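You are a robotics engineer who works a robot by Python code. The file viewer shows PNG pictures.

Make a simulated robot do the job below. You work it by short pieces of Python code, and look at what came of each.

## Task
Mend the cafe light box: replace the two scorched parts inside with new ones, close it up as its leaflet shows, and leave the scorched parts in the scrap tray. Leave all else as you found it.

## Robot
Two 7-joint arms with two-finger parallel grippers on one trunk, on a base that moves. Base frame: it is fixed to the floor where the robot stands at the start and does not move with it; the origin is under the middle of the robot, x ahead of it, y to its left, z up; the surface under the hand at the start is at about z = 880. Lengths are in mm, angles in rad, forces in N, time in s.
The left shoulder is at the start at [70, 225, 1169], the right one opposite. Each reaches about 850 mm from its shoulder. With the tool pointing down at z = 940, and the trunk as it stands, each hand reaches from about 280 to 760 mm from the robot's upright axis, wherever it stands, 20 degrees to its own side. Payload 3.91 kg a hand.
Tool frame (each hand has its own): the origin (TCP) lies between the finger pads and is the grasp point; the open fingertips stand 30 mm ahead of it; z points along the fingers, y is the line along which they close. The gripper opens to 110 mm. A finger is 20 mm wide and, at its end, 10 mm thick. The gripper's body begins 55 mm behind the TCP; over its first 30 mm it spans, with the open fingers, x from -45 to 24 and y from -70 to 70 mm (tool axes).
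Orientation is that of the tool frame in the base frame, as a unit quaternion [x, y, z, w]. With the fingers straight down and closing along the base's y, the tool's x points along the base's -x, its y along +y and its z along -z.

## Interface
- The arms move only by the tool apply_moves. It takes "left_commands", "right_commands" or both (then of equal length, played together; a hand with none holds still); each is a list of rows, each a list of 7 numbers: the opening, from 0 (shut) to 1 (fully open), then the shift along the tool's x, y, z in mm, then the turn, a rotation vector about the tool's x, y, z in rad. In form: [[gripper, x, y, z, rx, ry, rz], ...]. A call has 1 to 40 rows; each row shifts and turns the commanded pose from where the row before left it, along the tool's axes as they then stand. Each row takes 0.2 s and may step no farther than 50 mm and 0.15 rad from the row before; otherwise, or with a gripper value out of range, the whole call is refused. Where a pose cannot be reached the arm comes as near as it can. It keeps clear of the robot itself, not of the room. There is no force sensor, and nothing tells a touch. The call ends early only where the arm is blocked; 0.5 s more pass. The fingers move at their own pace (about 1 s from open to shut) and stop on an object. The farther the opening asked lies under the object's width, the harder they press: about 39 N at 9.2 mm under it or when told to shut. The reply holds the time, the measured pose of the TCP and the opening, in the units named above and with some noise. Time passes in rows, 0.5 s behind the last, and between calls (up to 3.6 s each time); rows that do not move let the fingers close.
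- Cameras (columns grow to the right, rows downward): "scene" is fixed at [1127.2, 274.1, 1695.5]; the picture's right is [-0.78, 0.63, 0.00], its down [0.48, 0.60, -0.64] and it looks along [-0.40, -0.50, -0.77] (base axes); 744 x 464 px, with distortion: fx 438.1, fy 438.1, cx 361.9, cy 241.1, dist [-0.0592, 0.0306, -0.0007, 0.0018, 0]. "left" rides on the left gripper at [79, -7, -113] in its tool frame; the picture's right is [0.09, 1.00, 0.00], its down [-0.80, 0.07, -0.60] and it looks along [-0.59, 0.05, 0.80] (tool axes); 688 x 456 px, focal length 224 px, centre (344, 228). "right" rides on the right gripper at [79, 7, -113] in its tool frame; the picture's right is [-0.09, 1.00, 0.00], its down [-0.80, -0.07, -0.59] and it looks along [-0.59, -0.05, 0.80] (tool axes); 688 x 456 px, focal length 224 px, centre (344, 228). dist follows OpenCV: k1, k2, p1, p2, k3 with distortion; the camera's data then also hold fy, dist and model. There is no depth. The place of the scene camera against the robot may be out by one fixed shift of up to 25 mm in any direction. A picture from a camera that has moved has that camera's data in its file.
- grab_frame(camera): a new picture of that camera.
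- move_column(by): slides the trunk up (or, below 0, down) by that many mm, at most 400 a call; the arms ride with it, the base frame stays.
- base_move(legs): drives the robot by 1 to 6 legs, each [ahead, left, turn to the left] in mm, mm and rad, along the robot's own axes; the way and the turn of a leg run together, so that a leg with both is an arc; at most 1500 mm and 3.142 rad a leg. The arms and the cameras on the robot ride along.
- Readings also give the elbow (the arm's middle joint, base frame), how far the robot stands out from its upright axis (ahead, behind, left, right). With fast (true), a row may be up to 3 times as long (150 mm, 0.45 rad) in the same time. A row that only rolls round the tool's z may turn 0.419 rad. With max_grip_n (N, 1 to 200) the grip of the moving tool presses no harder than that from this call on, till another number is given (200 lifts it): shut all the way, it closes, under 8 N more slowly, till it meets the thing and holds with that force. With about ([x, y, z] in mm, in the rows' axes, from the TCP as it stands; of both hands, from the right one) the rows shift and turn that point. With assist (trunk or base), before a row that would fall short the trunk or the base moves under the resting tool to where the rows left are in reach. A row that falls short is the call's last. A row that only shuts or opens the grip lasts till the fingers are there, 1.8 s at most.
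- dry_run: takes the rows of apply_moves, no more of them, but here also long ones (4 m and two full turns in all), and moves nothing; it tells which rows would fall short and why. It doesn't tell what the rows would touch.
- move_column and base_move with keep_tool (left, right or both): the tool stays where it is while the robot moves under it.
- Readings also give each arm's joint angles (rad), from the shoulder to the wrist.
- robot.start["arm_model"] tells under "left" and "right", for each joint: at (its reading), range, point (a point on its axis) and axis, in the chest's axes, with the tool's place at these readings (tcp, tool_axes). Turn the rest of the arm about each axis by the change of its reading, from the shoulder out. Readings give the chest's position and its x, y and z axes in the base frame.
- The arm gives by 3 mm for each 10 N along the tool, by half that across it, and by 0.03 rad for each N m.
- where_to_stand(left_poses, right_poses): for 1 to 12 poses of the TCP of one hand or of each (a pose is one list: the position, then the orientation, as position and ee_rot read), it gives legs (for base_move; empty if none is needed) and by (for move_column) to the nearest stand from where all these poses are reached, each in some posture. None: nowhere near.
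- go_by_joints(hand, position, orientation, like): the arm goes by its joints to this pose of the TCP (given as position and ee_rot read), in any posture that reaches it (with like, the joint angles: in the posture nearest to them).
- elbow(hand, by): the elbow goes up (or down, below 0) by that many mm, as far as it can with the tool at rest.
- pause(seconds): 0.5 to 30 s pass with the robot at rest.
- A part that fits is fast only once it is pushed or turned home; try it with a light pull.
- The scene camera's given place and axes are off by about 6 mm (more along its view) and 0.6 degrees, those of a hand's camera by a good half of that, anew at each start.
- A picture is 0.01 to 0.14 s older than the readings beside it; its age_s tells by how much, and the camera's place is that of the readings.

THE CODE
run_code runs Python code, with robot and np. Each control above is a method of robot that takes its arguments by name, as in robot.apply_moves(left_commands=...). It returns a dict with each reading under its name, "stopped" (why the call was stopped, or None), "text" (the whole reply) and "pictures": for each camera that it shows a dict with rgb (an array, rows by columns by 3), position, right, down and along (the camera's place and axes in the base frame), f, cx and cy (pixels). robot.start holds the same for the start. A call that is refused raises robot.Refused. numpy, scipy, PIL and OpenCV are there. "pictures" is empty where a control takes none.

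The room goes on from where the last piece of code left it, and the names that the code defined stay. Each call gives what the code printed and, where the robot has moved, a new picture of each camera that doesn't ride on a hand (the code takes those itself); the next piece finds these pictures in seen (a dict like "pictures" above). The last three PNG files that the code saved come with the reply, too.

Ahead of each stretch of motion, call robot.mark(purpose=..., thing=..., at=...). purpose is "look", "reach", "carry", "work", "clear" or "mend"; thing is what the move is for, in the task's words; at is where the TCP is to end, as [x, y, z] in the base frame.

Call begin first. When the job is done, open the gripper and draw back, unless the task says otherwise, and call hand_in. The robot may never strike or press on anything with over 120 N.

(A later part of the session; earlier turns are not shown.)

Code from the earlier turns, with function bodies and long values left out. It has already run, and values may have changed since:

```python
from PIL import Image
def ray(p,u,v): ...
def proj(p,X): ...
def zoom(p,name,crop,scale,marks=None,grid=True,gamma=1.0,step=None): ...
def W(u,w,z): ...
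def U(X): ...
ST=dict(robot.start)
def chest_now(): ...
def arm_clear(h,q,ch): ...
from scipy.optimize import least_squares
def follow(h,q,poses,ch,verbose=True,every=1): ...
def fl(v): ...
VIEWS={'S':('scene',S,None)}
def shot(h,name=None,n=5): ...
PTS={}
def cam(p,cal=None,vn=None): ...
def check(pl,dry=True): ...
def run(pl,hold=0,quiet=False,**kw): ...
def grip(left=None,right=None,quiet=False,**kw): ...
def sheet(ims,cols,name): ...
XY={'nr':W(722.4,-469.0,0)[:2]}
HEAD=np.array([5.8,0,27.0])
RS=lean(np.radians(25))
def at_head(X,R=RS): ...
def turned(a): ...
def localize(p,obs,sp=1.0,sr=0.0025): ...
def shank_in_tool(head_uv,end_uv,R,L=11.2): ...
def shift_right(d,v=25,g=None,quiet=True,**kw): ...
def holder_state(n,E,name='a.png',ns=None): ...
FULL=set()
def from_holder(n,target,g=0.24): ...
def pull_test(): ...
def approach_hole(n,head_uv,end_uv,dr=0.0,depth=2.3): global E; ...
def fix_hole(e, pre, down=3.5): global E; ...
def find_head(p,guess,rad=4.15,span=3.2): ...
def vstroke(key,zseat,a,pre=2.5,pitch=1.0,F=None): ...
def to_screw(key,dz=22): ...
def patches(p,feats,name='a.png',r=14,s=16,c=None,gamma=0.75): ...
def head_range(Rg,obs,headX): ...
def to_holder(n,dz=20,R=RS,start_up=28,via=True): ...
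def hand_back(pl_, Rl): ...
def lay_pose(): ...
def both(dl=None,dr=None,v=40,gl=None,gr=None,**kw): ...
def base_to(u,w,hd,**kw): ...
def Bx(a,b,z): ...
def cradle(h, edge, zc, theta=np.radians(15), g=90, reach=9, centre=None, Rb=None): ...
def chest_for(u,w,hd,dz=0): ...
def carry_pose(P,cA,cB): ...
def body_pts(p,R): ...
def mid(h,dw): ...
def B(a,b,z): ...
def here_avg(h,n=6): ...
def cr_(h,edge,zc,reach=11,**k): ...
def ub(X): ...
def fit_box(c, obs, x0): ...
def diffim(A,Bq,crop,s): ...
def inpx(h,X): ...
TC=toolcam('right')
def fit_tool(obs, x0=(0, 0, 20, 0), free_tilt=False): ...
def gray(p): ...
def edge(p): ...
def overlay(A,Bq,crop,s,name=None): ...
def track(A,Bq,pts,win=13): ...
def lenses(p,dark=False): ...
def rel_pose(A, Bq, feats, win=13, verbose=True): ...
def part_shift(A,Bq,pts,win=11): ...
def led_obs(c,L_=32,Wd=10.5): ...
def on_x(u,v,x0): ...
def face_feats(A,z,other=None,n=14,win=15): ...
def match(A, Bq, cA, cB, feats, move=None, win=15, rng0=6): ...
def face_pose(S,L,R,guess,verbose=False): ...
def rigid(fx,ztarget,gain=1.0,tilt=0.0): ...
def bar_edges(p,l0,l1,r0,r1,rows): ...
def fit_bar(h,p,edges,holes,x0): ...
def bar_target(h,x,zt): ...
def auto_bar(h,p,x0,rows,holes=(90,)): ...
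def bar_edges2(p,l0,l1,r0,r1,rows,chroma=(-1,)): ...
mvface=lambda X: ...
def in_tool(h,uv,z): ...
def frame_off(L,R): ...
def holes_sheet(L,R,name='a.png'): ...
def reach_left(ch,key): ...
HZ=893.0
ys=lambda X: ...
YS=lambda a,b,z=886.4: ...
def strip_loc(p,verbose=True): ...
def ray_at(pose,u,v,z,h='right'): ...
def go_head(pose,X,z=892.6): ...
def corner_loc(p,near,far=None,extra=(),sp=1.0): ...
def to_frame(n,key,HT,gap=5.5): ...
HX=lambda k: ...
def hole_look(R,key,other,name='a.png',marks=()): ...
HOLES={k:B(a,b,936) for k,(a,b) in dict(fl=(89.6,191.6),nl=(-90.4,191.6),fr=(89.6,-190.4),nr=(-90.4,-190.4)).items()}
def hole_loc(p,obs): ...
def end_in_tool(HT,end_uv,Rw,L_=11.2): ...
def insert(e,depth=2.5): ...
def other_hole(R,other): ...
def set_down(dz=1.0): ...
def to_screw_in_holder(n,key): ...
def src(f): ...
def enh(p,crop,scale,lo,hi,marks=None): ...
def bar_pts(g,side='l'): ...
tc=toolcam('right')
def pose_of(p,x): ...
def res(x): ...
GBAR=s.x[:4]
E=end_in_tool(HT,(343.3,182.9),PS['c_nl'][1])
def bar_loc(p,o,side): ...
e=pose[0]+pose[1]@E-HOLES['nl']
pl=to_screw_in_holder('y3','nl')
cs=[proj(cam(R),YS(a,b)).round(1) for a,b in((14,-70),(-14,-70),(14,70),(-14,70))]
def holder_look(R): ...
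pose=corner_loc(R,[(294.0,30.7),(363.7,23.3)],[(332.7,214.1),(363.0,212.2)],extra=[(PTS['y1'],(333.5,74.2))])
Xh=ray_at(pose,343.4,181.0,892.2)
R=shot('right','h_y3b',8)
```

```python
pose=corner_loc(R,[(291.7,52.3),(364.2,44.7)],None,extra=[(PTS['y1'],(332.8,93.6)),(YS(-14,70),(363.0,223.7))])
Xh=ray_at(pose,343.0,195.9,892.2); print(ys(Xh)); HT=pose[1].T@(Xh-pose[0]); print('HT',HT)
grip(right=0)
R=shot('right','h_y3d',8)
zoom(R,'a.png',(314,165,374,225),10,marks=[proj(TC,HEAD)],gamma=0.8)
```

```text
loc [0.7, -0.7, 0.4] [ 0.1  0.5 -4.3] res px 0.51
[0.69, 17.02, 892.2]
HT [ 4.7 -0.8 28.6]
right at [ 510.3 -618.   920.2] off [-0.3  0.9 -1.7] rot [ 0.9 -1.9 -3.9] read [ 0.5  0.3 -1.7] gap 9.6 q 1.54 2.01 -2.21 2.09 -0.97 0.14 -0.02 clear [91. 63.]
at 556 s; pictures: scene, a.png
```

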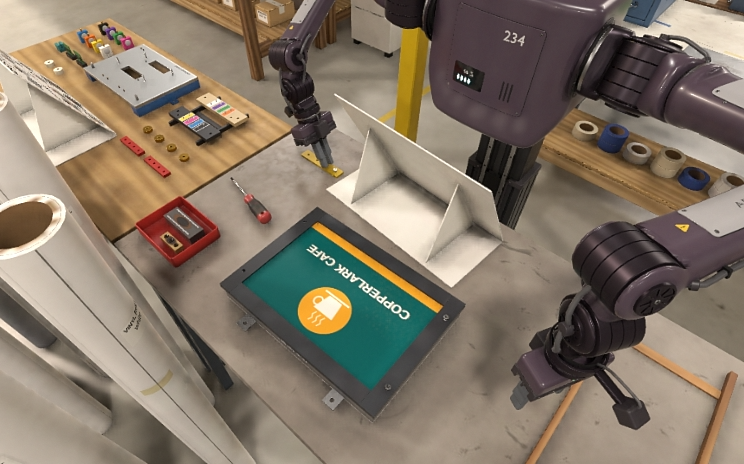

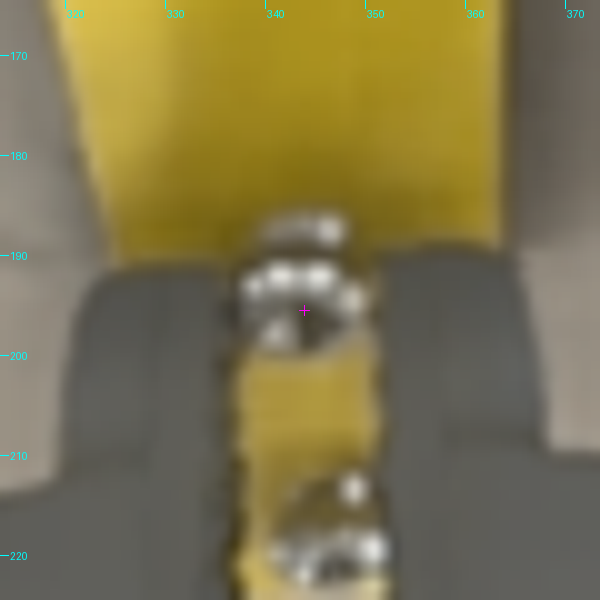

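```python
o,d=ray(TC,343.6,194.9); g0=np.array([5.2,-0.2,28.4]); HT=o+d*((g0-o)@d); print(HT)
pl=to_frame('y3','fr',HT); check(pl)
robot.mark(purpose='carry',thing='screw',at=fl(np.r_[XY['fr'],936+11.2-3]-RS@HT))
run(pl); FULL.discard('y3')
R=shot('right','c_fr',16)
def bar_look(R,side,keys=('on','inn','inf','of','hn','hf'),name='cmp.png',pose=None):
    P=bar_pts(GBAR,side); pose=pose or pose_of(R,np.zeros(6)); ims=[]
    for k in keys:
        c=proj(tc,(P[k]-pose[0])@pose[1]); print(k,c.round(1)); u,v=c.round().astype(int); u=int(np.clip(u,14,674))
        ims.append(enh(R,(u-14,v-14,u+14,v+14),14,5,170))
    sheet(ims,3,name)
bar_look(R,'r')
Image.fromarray(R['rgb']).resize((1376,912),Image.BICUBIC).save('b.png')
enh(R,(325,165,362,204),20,10,140).save('a.png')
```

```text
[ 5.5 -0.3 28.6]
right n=18 err [0. 0.] minclear [91.  64.9]  1.54  0.71 -1.91  1.16 -1.01  0.50  0.54 elbow [ 629. -648. 1318.] clear arm 121 hand 268
every row is in reach
right at [ 898.8 -474.1  981.9] off [-1.9 -0.4  1. ] rot [ 1.1 -2.1 -2.6] read [ 0.3 -0.5 -2.5] gap 9.6 q 1.54 0.72 -1.91 1.18 -1.00 0.49 0.55 clear [122. 269.]
on [704.4 132.4]
inn [604.1 171.9]
inf [316.5 195.6]
of [264.  172.1]
hn [596.8 155.1]
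hf [340.4 177.3]
at 561 s; pictures: scene, cmp.png, b.png, a.png
```

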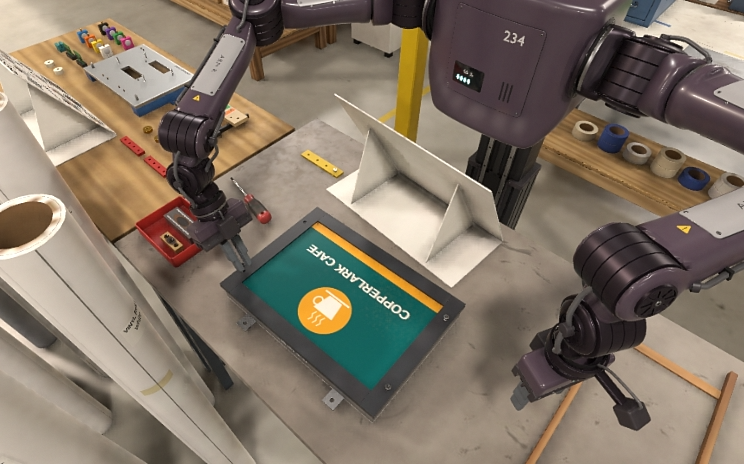

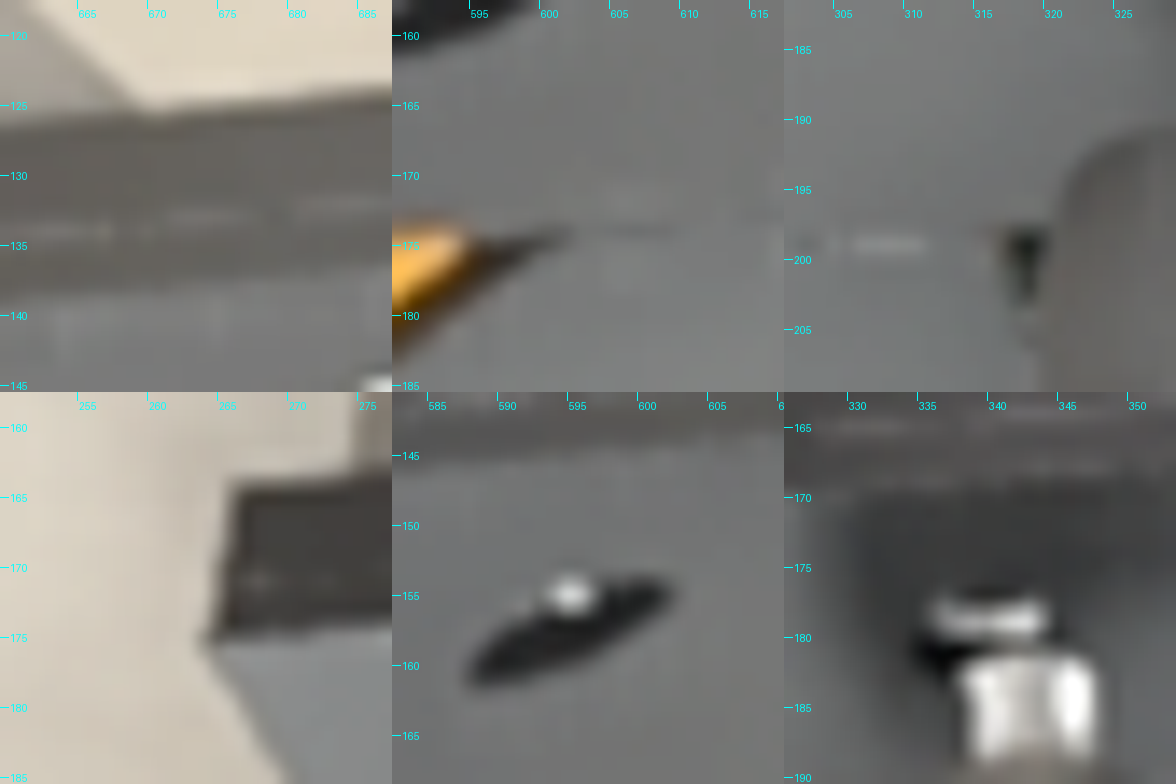

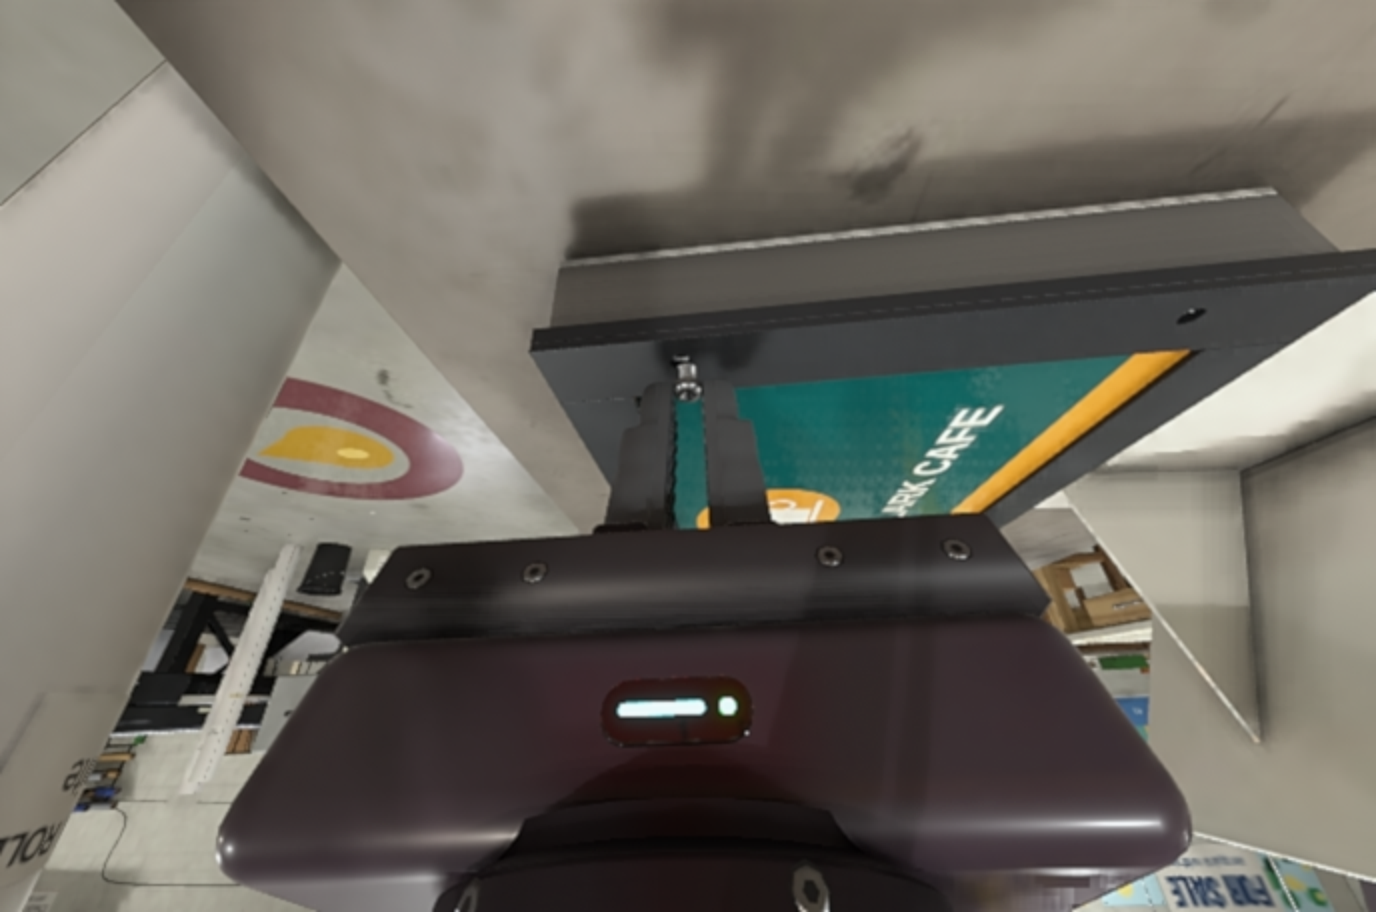

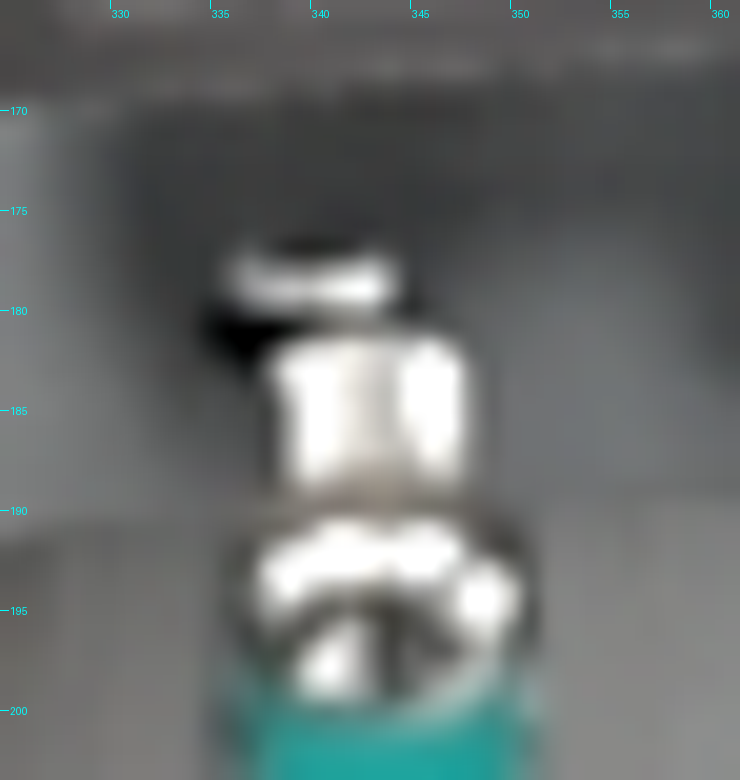

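```python
pose=bar_loc(R,dict(of=(264.2,175.5),inf=(316.9,198.0),inn=(602.5,173.8),hn=(595.2,157.6),hf=(340.3,180.2)),'r')
print(proj(tc,(HOLES['fr']-pose[0])@pose[1]))
E=end_in_tool(HT,(343.1,183.8),pose[1]); e=pose[0]+pose[1]@E-HOLES['fr']; print(U(e))
```

```text
loc [ 0.2 -1.7 -1.2  0.1  2.6 -1.3] res px 0.33
[340.3 180.2]
end [ 9.5 -0.3 38.3] lean [0.  0.6 0.7]
[-2.  -1.2  4.7]
at 561 s; pictures: none, as the robot has not moved
```

```python
insert(e+W(-0.2,0.3,0),2.8)
R=shot('right','i_fr',12)
sheet([enh(VIEWS[k],(328,166,360,204),17,10,140) for k in ('c_fr','i_fr')],2,'a.png')
bar_look(R,'r',('inn','inf','of','hn'))
```

```text
right at [ 902.4 -471.3  972.4] off [-0.5  1.5 -1.1] rot [ 0.7 -1.1 -4.7] read [-0.3 -1.9 -1.6] gap 9.6 q 1.52 0.70 -1.91 1.15 -0.99 0.50 0.54 clear [120. 270.]
inn [619.1 178.4]
inf [319.8 203. ]
of [265.8 179.9]
hn [613.  161.6]
at 562 s; pictures: scene, a.png, cmp.png
```

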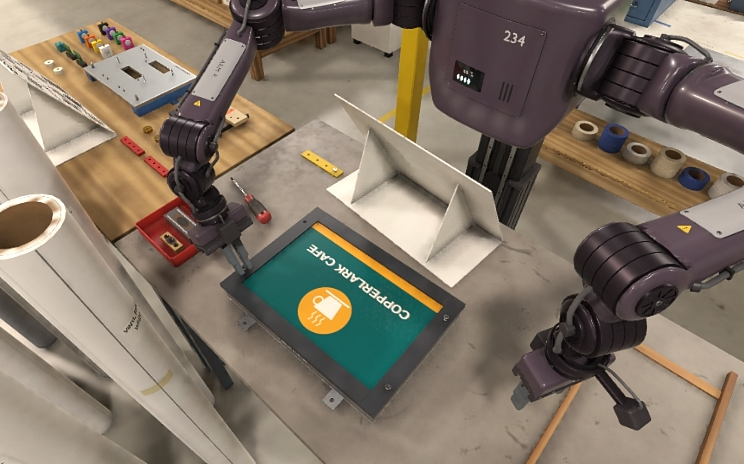

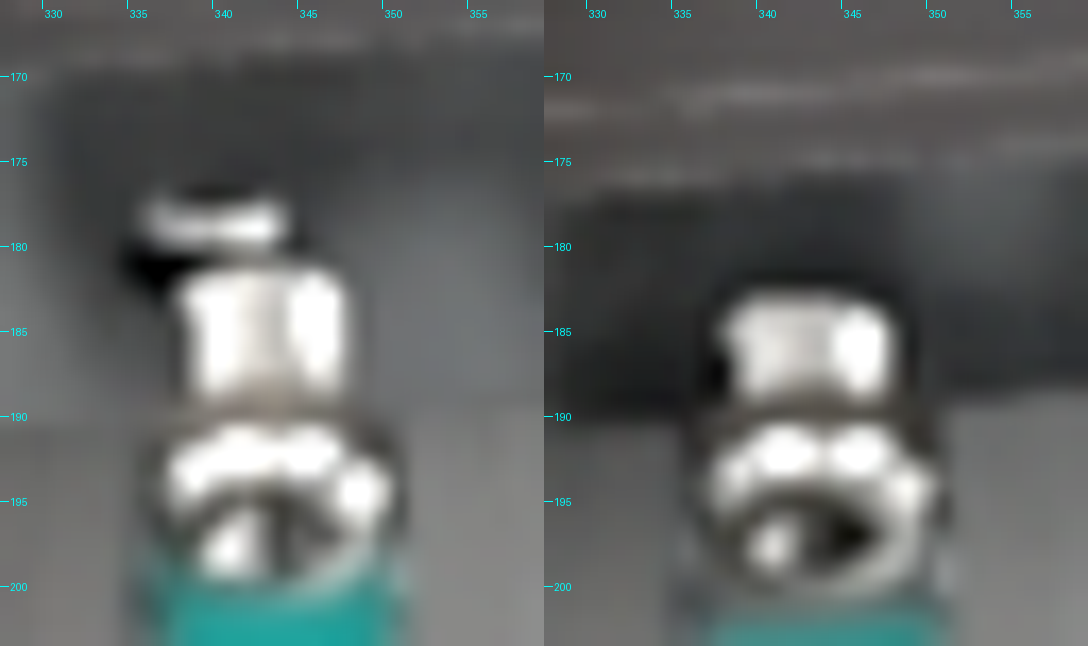

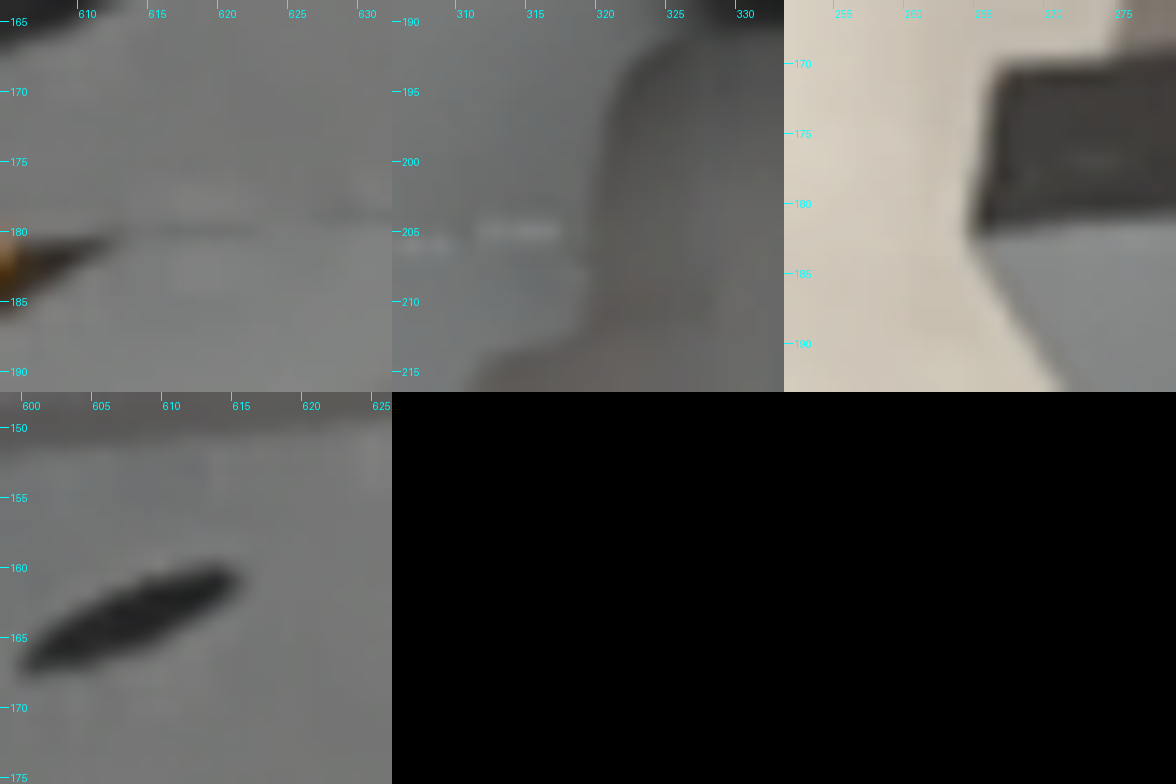

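```python
pose=bar_loc(R,dict(of=(264.6,182.5),inn=(614.2,180.2),hn=(607.8,163.8)),'r')
e=pose[0]+pose[1]@E-HOLES['fr']; print(U(e))
if e[2]<-1.8:
    R=set_down(1.0)
    zoom(R,'a.png',(314,160,374,215),14,gamma=0.7)
```

```text
loc [-1.1 -2.2 -0.3 -0.3  1.7 -0.3] res px 0.07
[-0.1  0.6 -3.5]
at 565 s; pictures: scene, a.png
```

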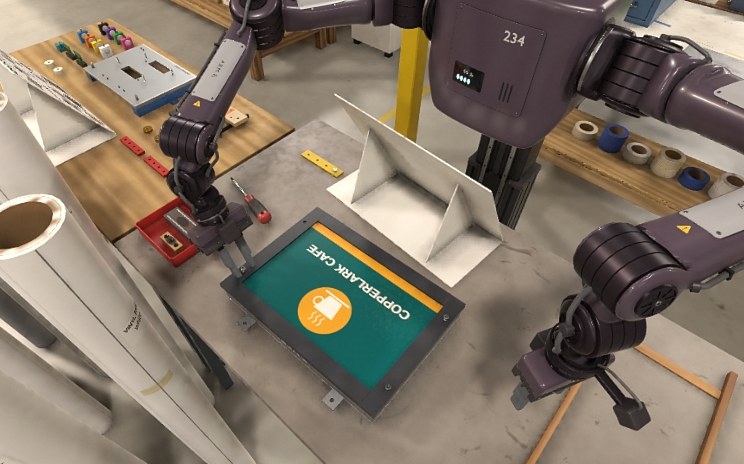

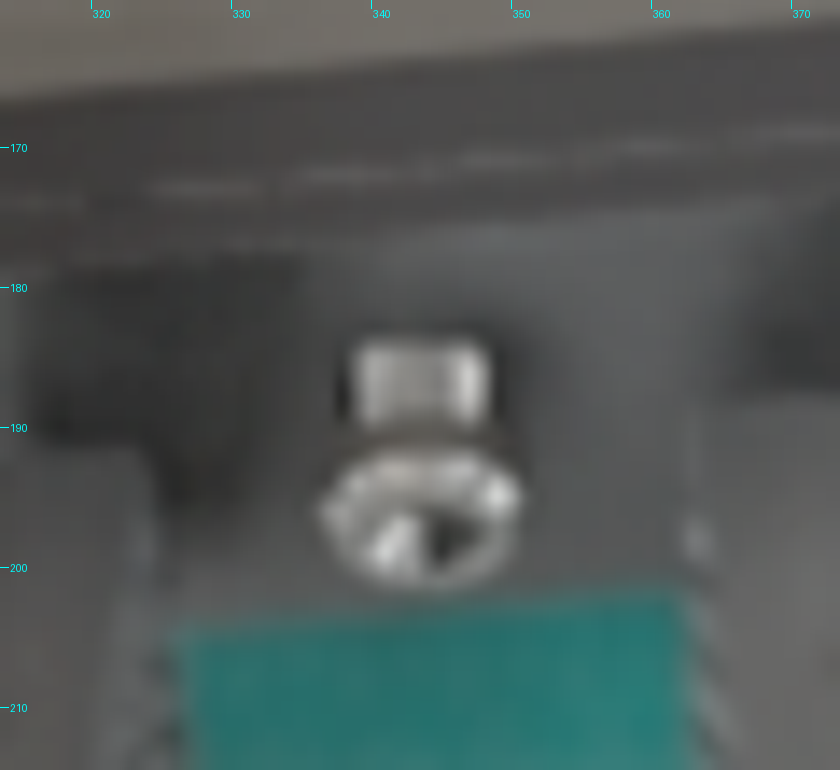

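```python
pl=to_screw_in_holder('y4','fr'); check(pl)
P_,R_=at_head(np.r_[PTS['y4'][:2],HZ]); print(U(P_))
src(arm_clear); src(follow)
```

```text
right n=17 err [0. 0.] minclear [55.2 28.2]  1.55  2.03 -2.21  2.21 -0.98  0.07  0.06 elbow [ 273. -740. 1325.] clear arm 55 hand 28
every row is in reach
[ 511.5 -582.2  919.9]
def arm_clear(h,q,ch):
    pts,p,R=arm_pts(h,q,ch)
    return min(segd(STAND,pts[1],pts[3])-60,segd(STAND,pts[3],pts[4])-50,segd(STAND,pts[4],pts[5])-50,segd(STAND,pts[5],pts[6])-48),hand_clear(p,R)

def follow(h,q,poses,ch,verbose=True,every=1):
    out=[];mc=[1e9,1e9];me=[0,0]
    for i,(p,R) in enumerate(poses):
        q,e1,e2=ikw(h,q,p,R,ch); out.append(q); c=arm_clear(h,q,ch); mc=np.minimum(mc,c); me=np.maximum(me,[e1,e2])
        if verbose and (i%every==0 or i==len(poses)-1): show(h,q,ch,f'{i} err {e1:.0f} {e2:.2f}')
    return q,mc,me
at 565 s; pictures: scene
```

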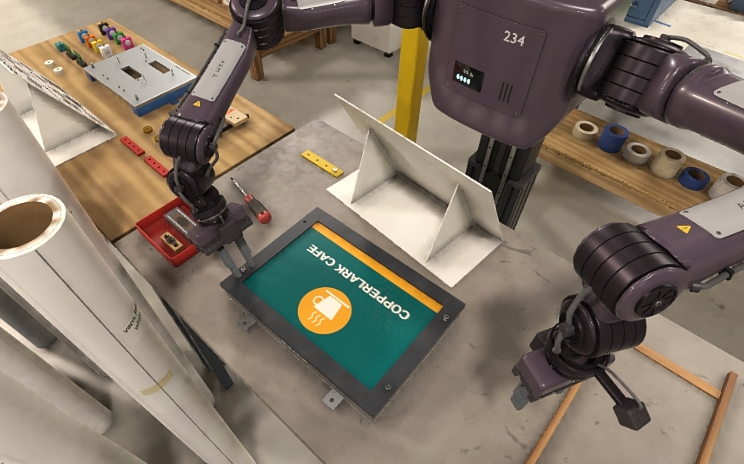

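```python
robot.mark(purpose='reach',thing='screw',at=fl(P_))
run(pl)
R=shot('right','h_y4',8)
print([proj(cam(R),PTS[k]).round(1) for k in ('y1','y2','y3')])
def holder_look4(R):
    ims=[]
    for k in ('y2','y3'):
        u,v=proj(cam(R),PTS[k]).round().astype(int); ims.append(zoom(R,None,(u-40,v-20,u+40,v+20),9,step=5,gamma=0.9))
    sheet(ims,1,'cmp.png'); zoom(R,'a.png',(320,160,372,215),15,step=5,gamma=0.9)
holder_look4(R)
```

```text
right at [ 511.3 -580.3  934. ] off [-0.2  1.9  0.1] rot [ 1.1 -0.6 -3.9] read [ 0.  -0.2 -2.1] gap 26.8 q 1.53 2.02 -2.19 2.22 -0.97 0.07 0.08 clear [54. 27.]
[array([320.2, -48. ]), array([332.3,  68.5]), array([338.6, 131.4])]
at 569 s; pictures: scene, cmp.png, a.png
```

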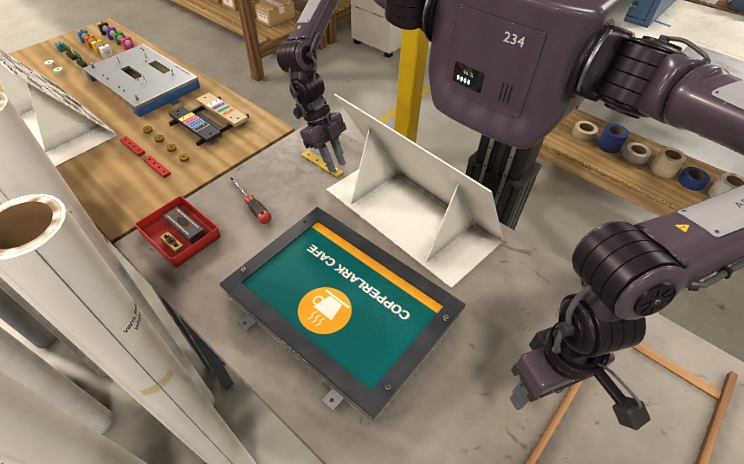

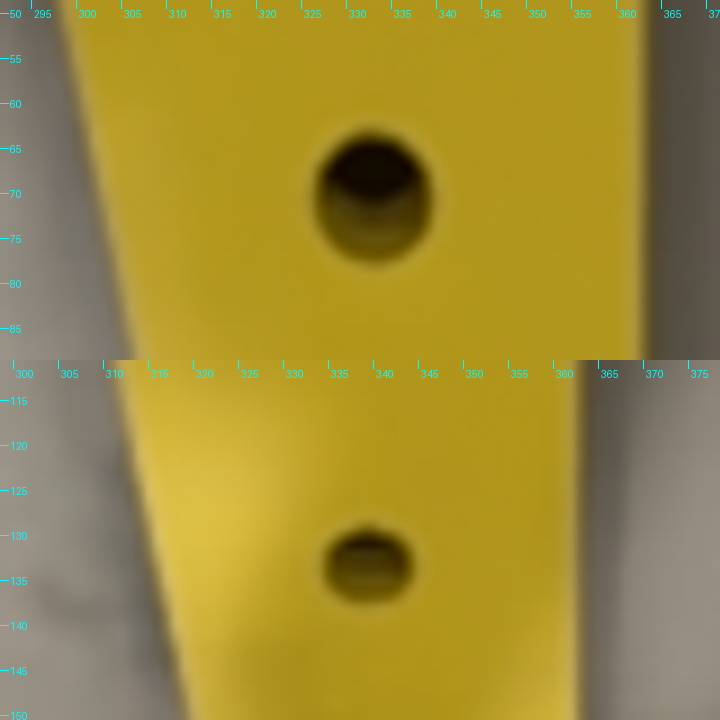

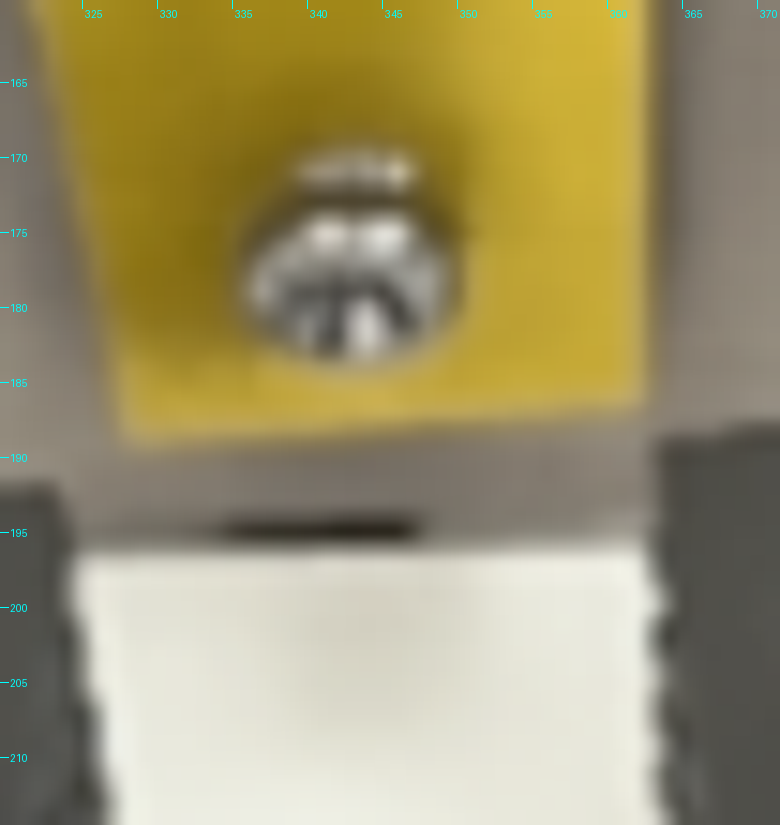

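```python
def pts_loc(p,obs):
    X=np.array([o[0] for o in obs]); uv=np.array([o[1] for o in obs])
    def r(x):
        pp,Rw=pose_of(p,x); return np.r_[((proj(tc,(X-pp)@Rw)-uv)/0.3).ravel(),x[:3]/np.array([2,2,0.9]),x[3:]/2]
    s=least_squares(r,np.zeros(6)); print('loc',s.x.round(1),'res px',(np.abs(s.fun[:-6]).max()*0.3).round(2)); return pose_of(p,s.x)
pose=pts_loc(R,[(PTS['y2'],(333.0,70.3)),(PTS['y3'],(339.4,133.4)),(YS(14,70),(327.8,189.4)),(YS(-14,70),(362.7,186.8))])
Xh=ray_at(pose,342.9,178.3,892.2); print(ys(Xh), ys(PTS['y4']))
go_head(pose,Xh-W(0.2,0.4,0),892.0)
R=shot('right','h_y4b',8)
holder_look4(R)
```

```text
loc [ 0.5  0.2 -0.6  0.2  0.1 -2.2] res px 0.42
[0.51, 51.25, 892.2] [0.06, 52.21, 886.38]
move [ -0.1  -3.3 -13.4]
at 570 s; pictures: scene, cmp.png, a.png
```

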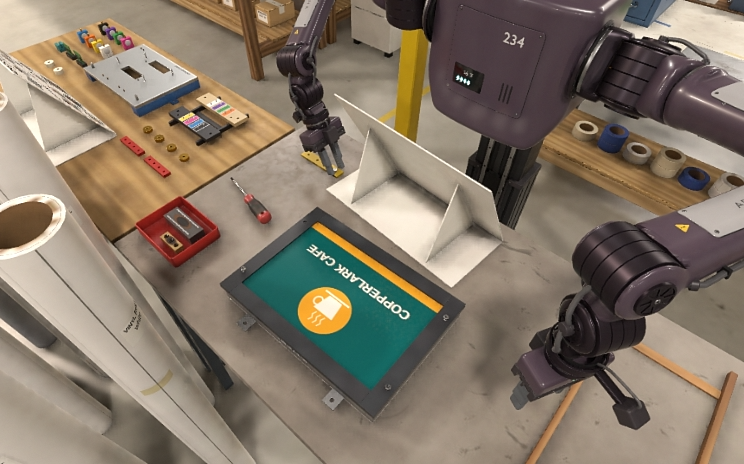

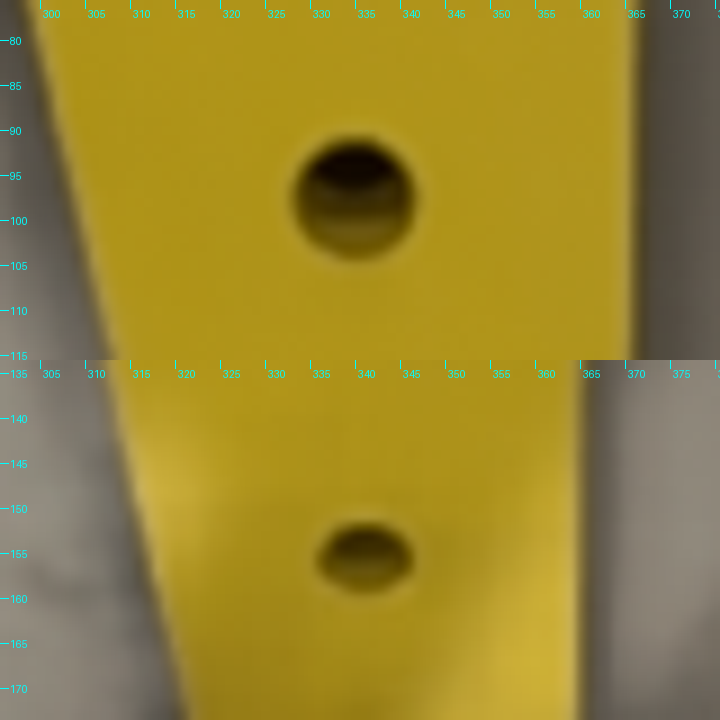

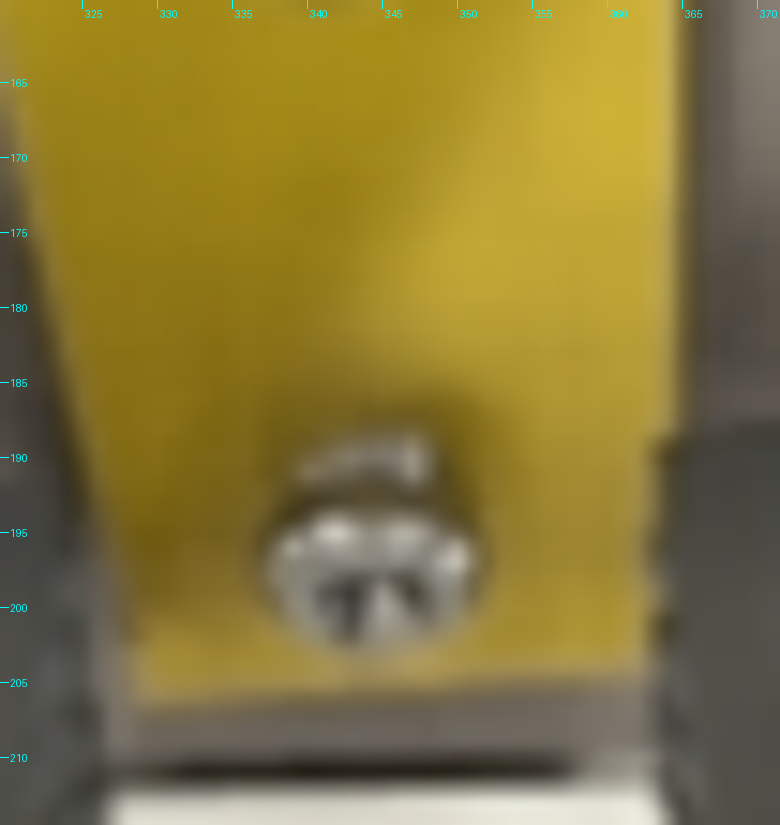

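```python
pose=pts_loc(R,[(PTS['y2'],(335.0,97.5)),(PTS['y3'],(341.1,155.5)),(YS(14,70),(328.7,207.0))])
Xh=ray_at(pose,344.4,197.6,892.2); print(ys(Xh)); HT=pose[1].T@(Xh-pose[0]); print('HT',HT)
if HT[2]<28.8:
    grip(right=0)
    R=shot('right','h_y4d',8)
    zoom(R,'a.png',(314,165,374,225),10,marks=[proj(TC,HEAD)],gamma=0.8)
```

```text
loc [ 0.   0.3 -0.2 -0.3  0.  -1.4] res px 0.24
[0.31, 51.07, 892.2]
HT [ 4.5  0.2 26.4]
right at [ 511.3 -582.8  920.1] off [-0.1  2.7 -0.4] rot [ 3.8  1.2 -4.2] read [ 0.2 -1.2 -1.2] gap 9.5 q 1.41 1.95 -2.16 2.19 -0.87 0.09 0.09 clear [60. 31.]
at 571 s; pictures: scene, a.png
```

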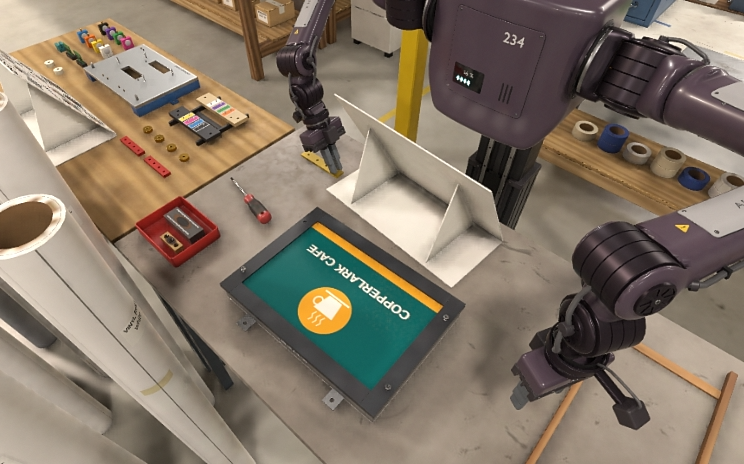

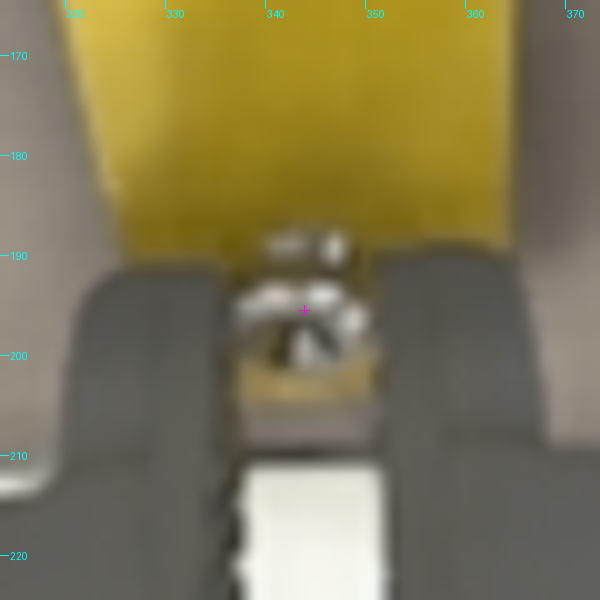

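```python
o,d=ray(TC,343.6,196.7); g0=np.array([4.9,-0.2,26.6]); HT=o+d*((g0-o)@d); print(HT)
pl=to_frame('y4','nr',HT); check(pl)
q,mc,me=follow('right',ST['right_joint angles'],pl['right'][0],chest_now(),False)
assert min(mc)>22
robot.mark(purpose='carry',thing='screw',at=fl(np.r_[XY['nr'],936+11.2-3]-RS@HT))
run(pl); FULL.discard('y4')
R=shot('right','c_nr',16)
bar_look(R,'r')
enh(R,(325,165,362,204),20,10,140).save('a.png')
```

```text
[ 5.1 -0.3 26.7]
right n=15 err [0. 0.] minclear [58.8 31.6]  1.48  1.25 -1.84  1.97 -0.97  0.18  0.69 elbow [ 501. -745. 1315.] clear arm 127 hand 96
every row is in reach
right at [ 720.8 -474.6  977.3] off [-0.8  1.  -1.7] rot [-5.4 -2.6 -3.1] read [ 0.9  0.6 -0.9] gap 9.5 q 1.38 1.25 -1.75 1.95 -0.97 0.14 0.67 clear [127.  97.]
on [421.3 160.3]
inn [373.  193.6]
inf [113.3 214.8]
of [ 31.4 195.2]
hn [343.4 179.6]
hf [114.4 199.3]
at 575 s; pictures: scene, cmp.png, a.png
```

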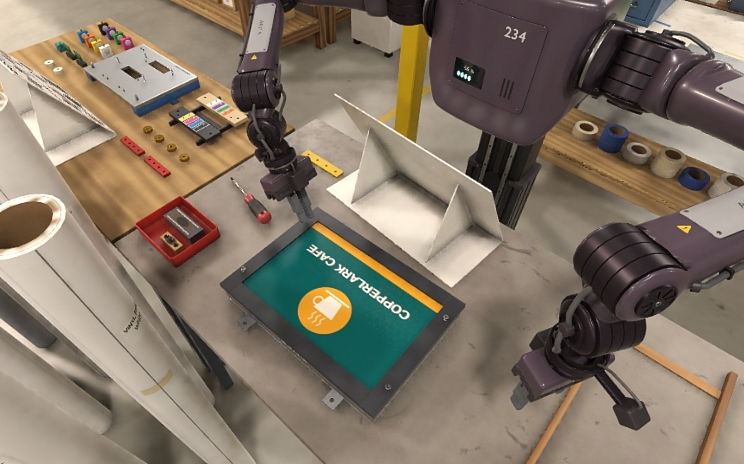

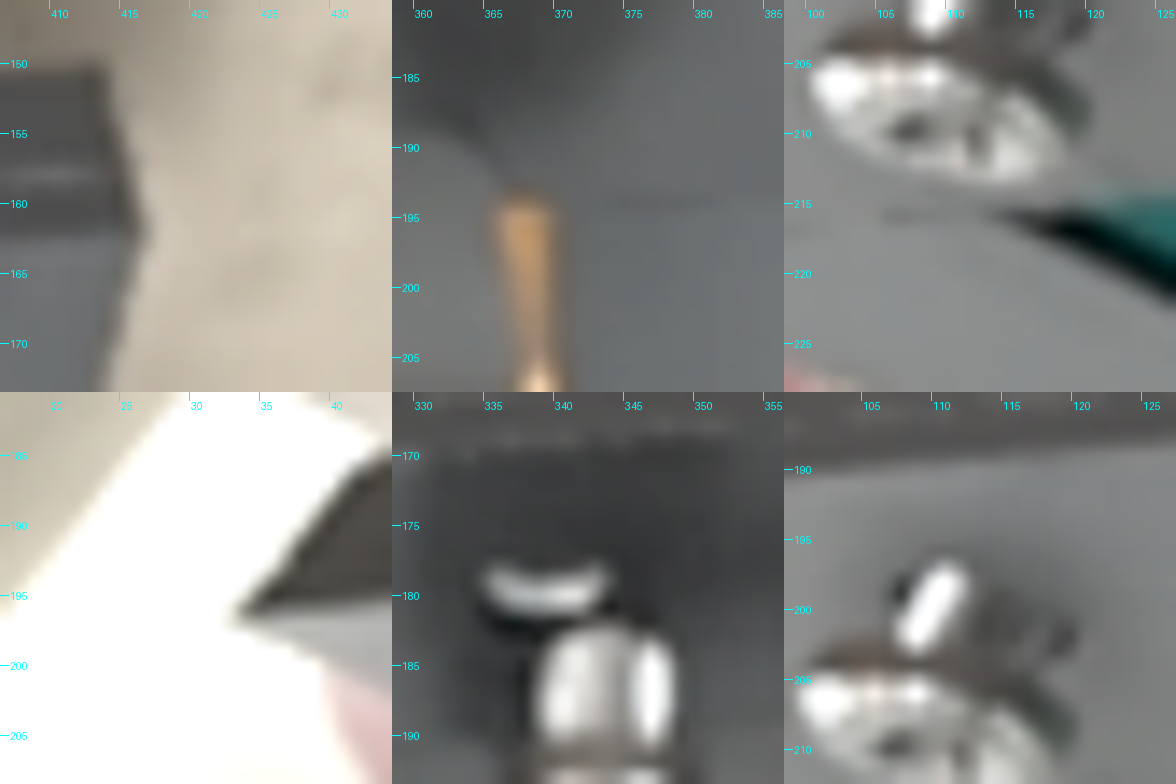

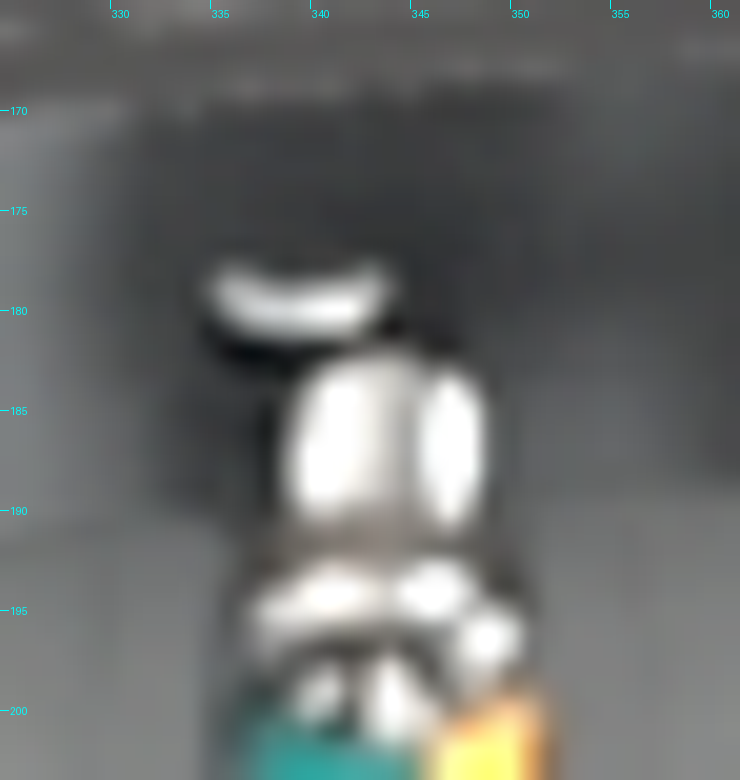

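```python
pose=bar_loc(R,dict(on=(417.3,162.0),inn=(370.2,193.6),inf=(112.7,215.7),of=(32.3,196.7),hn=(339.7,180.3)),'r')
print(proj(tc,(HOLES['nr']-pose[0])@pose[1]))
E=end_in_tool(HT,(343.8,184.7),pose[1]); e=pose[0]+pose[1]@E-HOLES['nr']; print(U(e))
assert np.abs(e[:2]).max()<4 and 3<e[2]<7.5
insert(e+W(-0.1,0.3,0),2.8)
R=shot('right','i_nr',12)
sheet([enh(VIEWS[k],(328,166,360,204),17,10,140) for k in ('c_nr','i_nr')],2,'a.png')
bar_look(R,'r',('on','inn','inf','of'))
```

```text
loc [-2.2 -1.7  0.4  1.5  0.3 -2.9] res px 0.68
[340.2 180.5]
end [ 9.5  0.2 36.7] lean [-0.5  0.2  0.3]
[-2.5  0.3  4. ]
right at [ 721.5 -476.   971.8] off [-2.7  0.3 -0.5] rot [-4.8 -0.  -3. ] read [ 1.2 -1.2 -2.7] gap 9.4 q 1.36 1.24 -1.76 1.93 -0.96 0.15 0.66 clear [126.  97.]
on [423.7 169.6]
inn [374.6 201.6]
inf [112.9 222.9]
of [ 30.2 204.5]
at 576 s; pictures: scene, a.png, cmp.png
```

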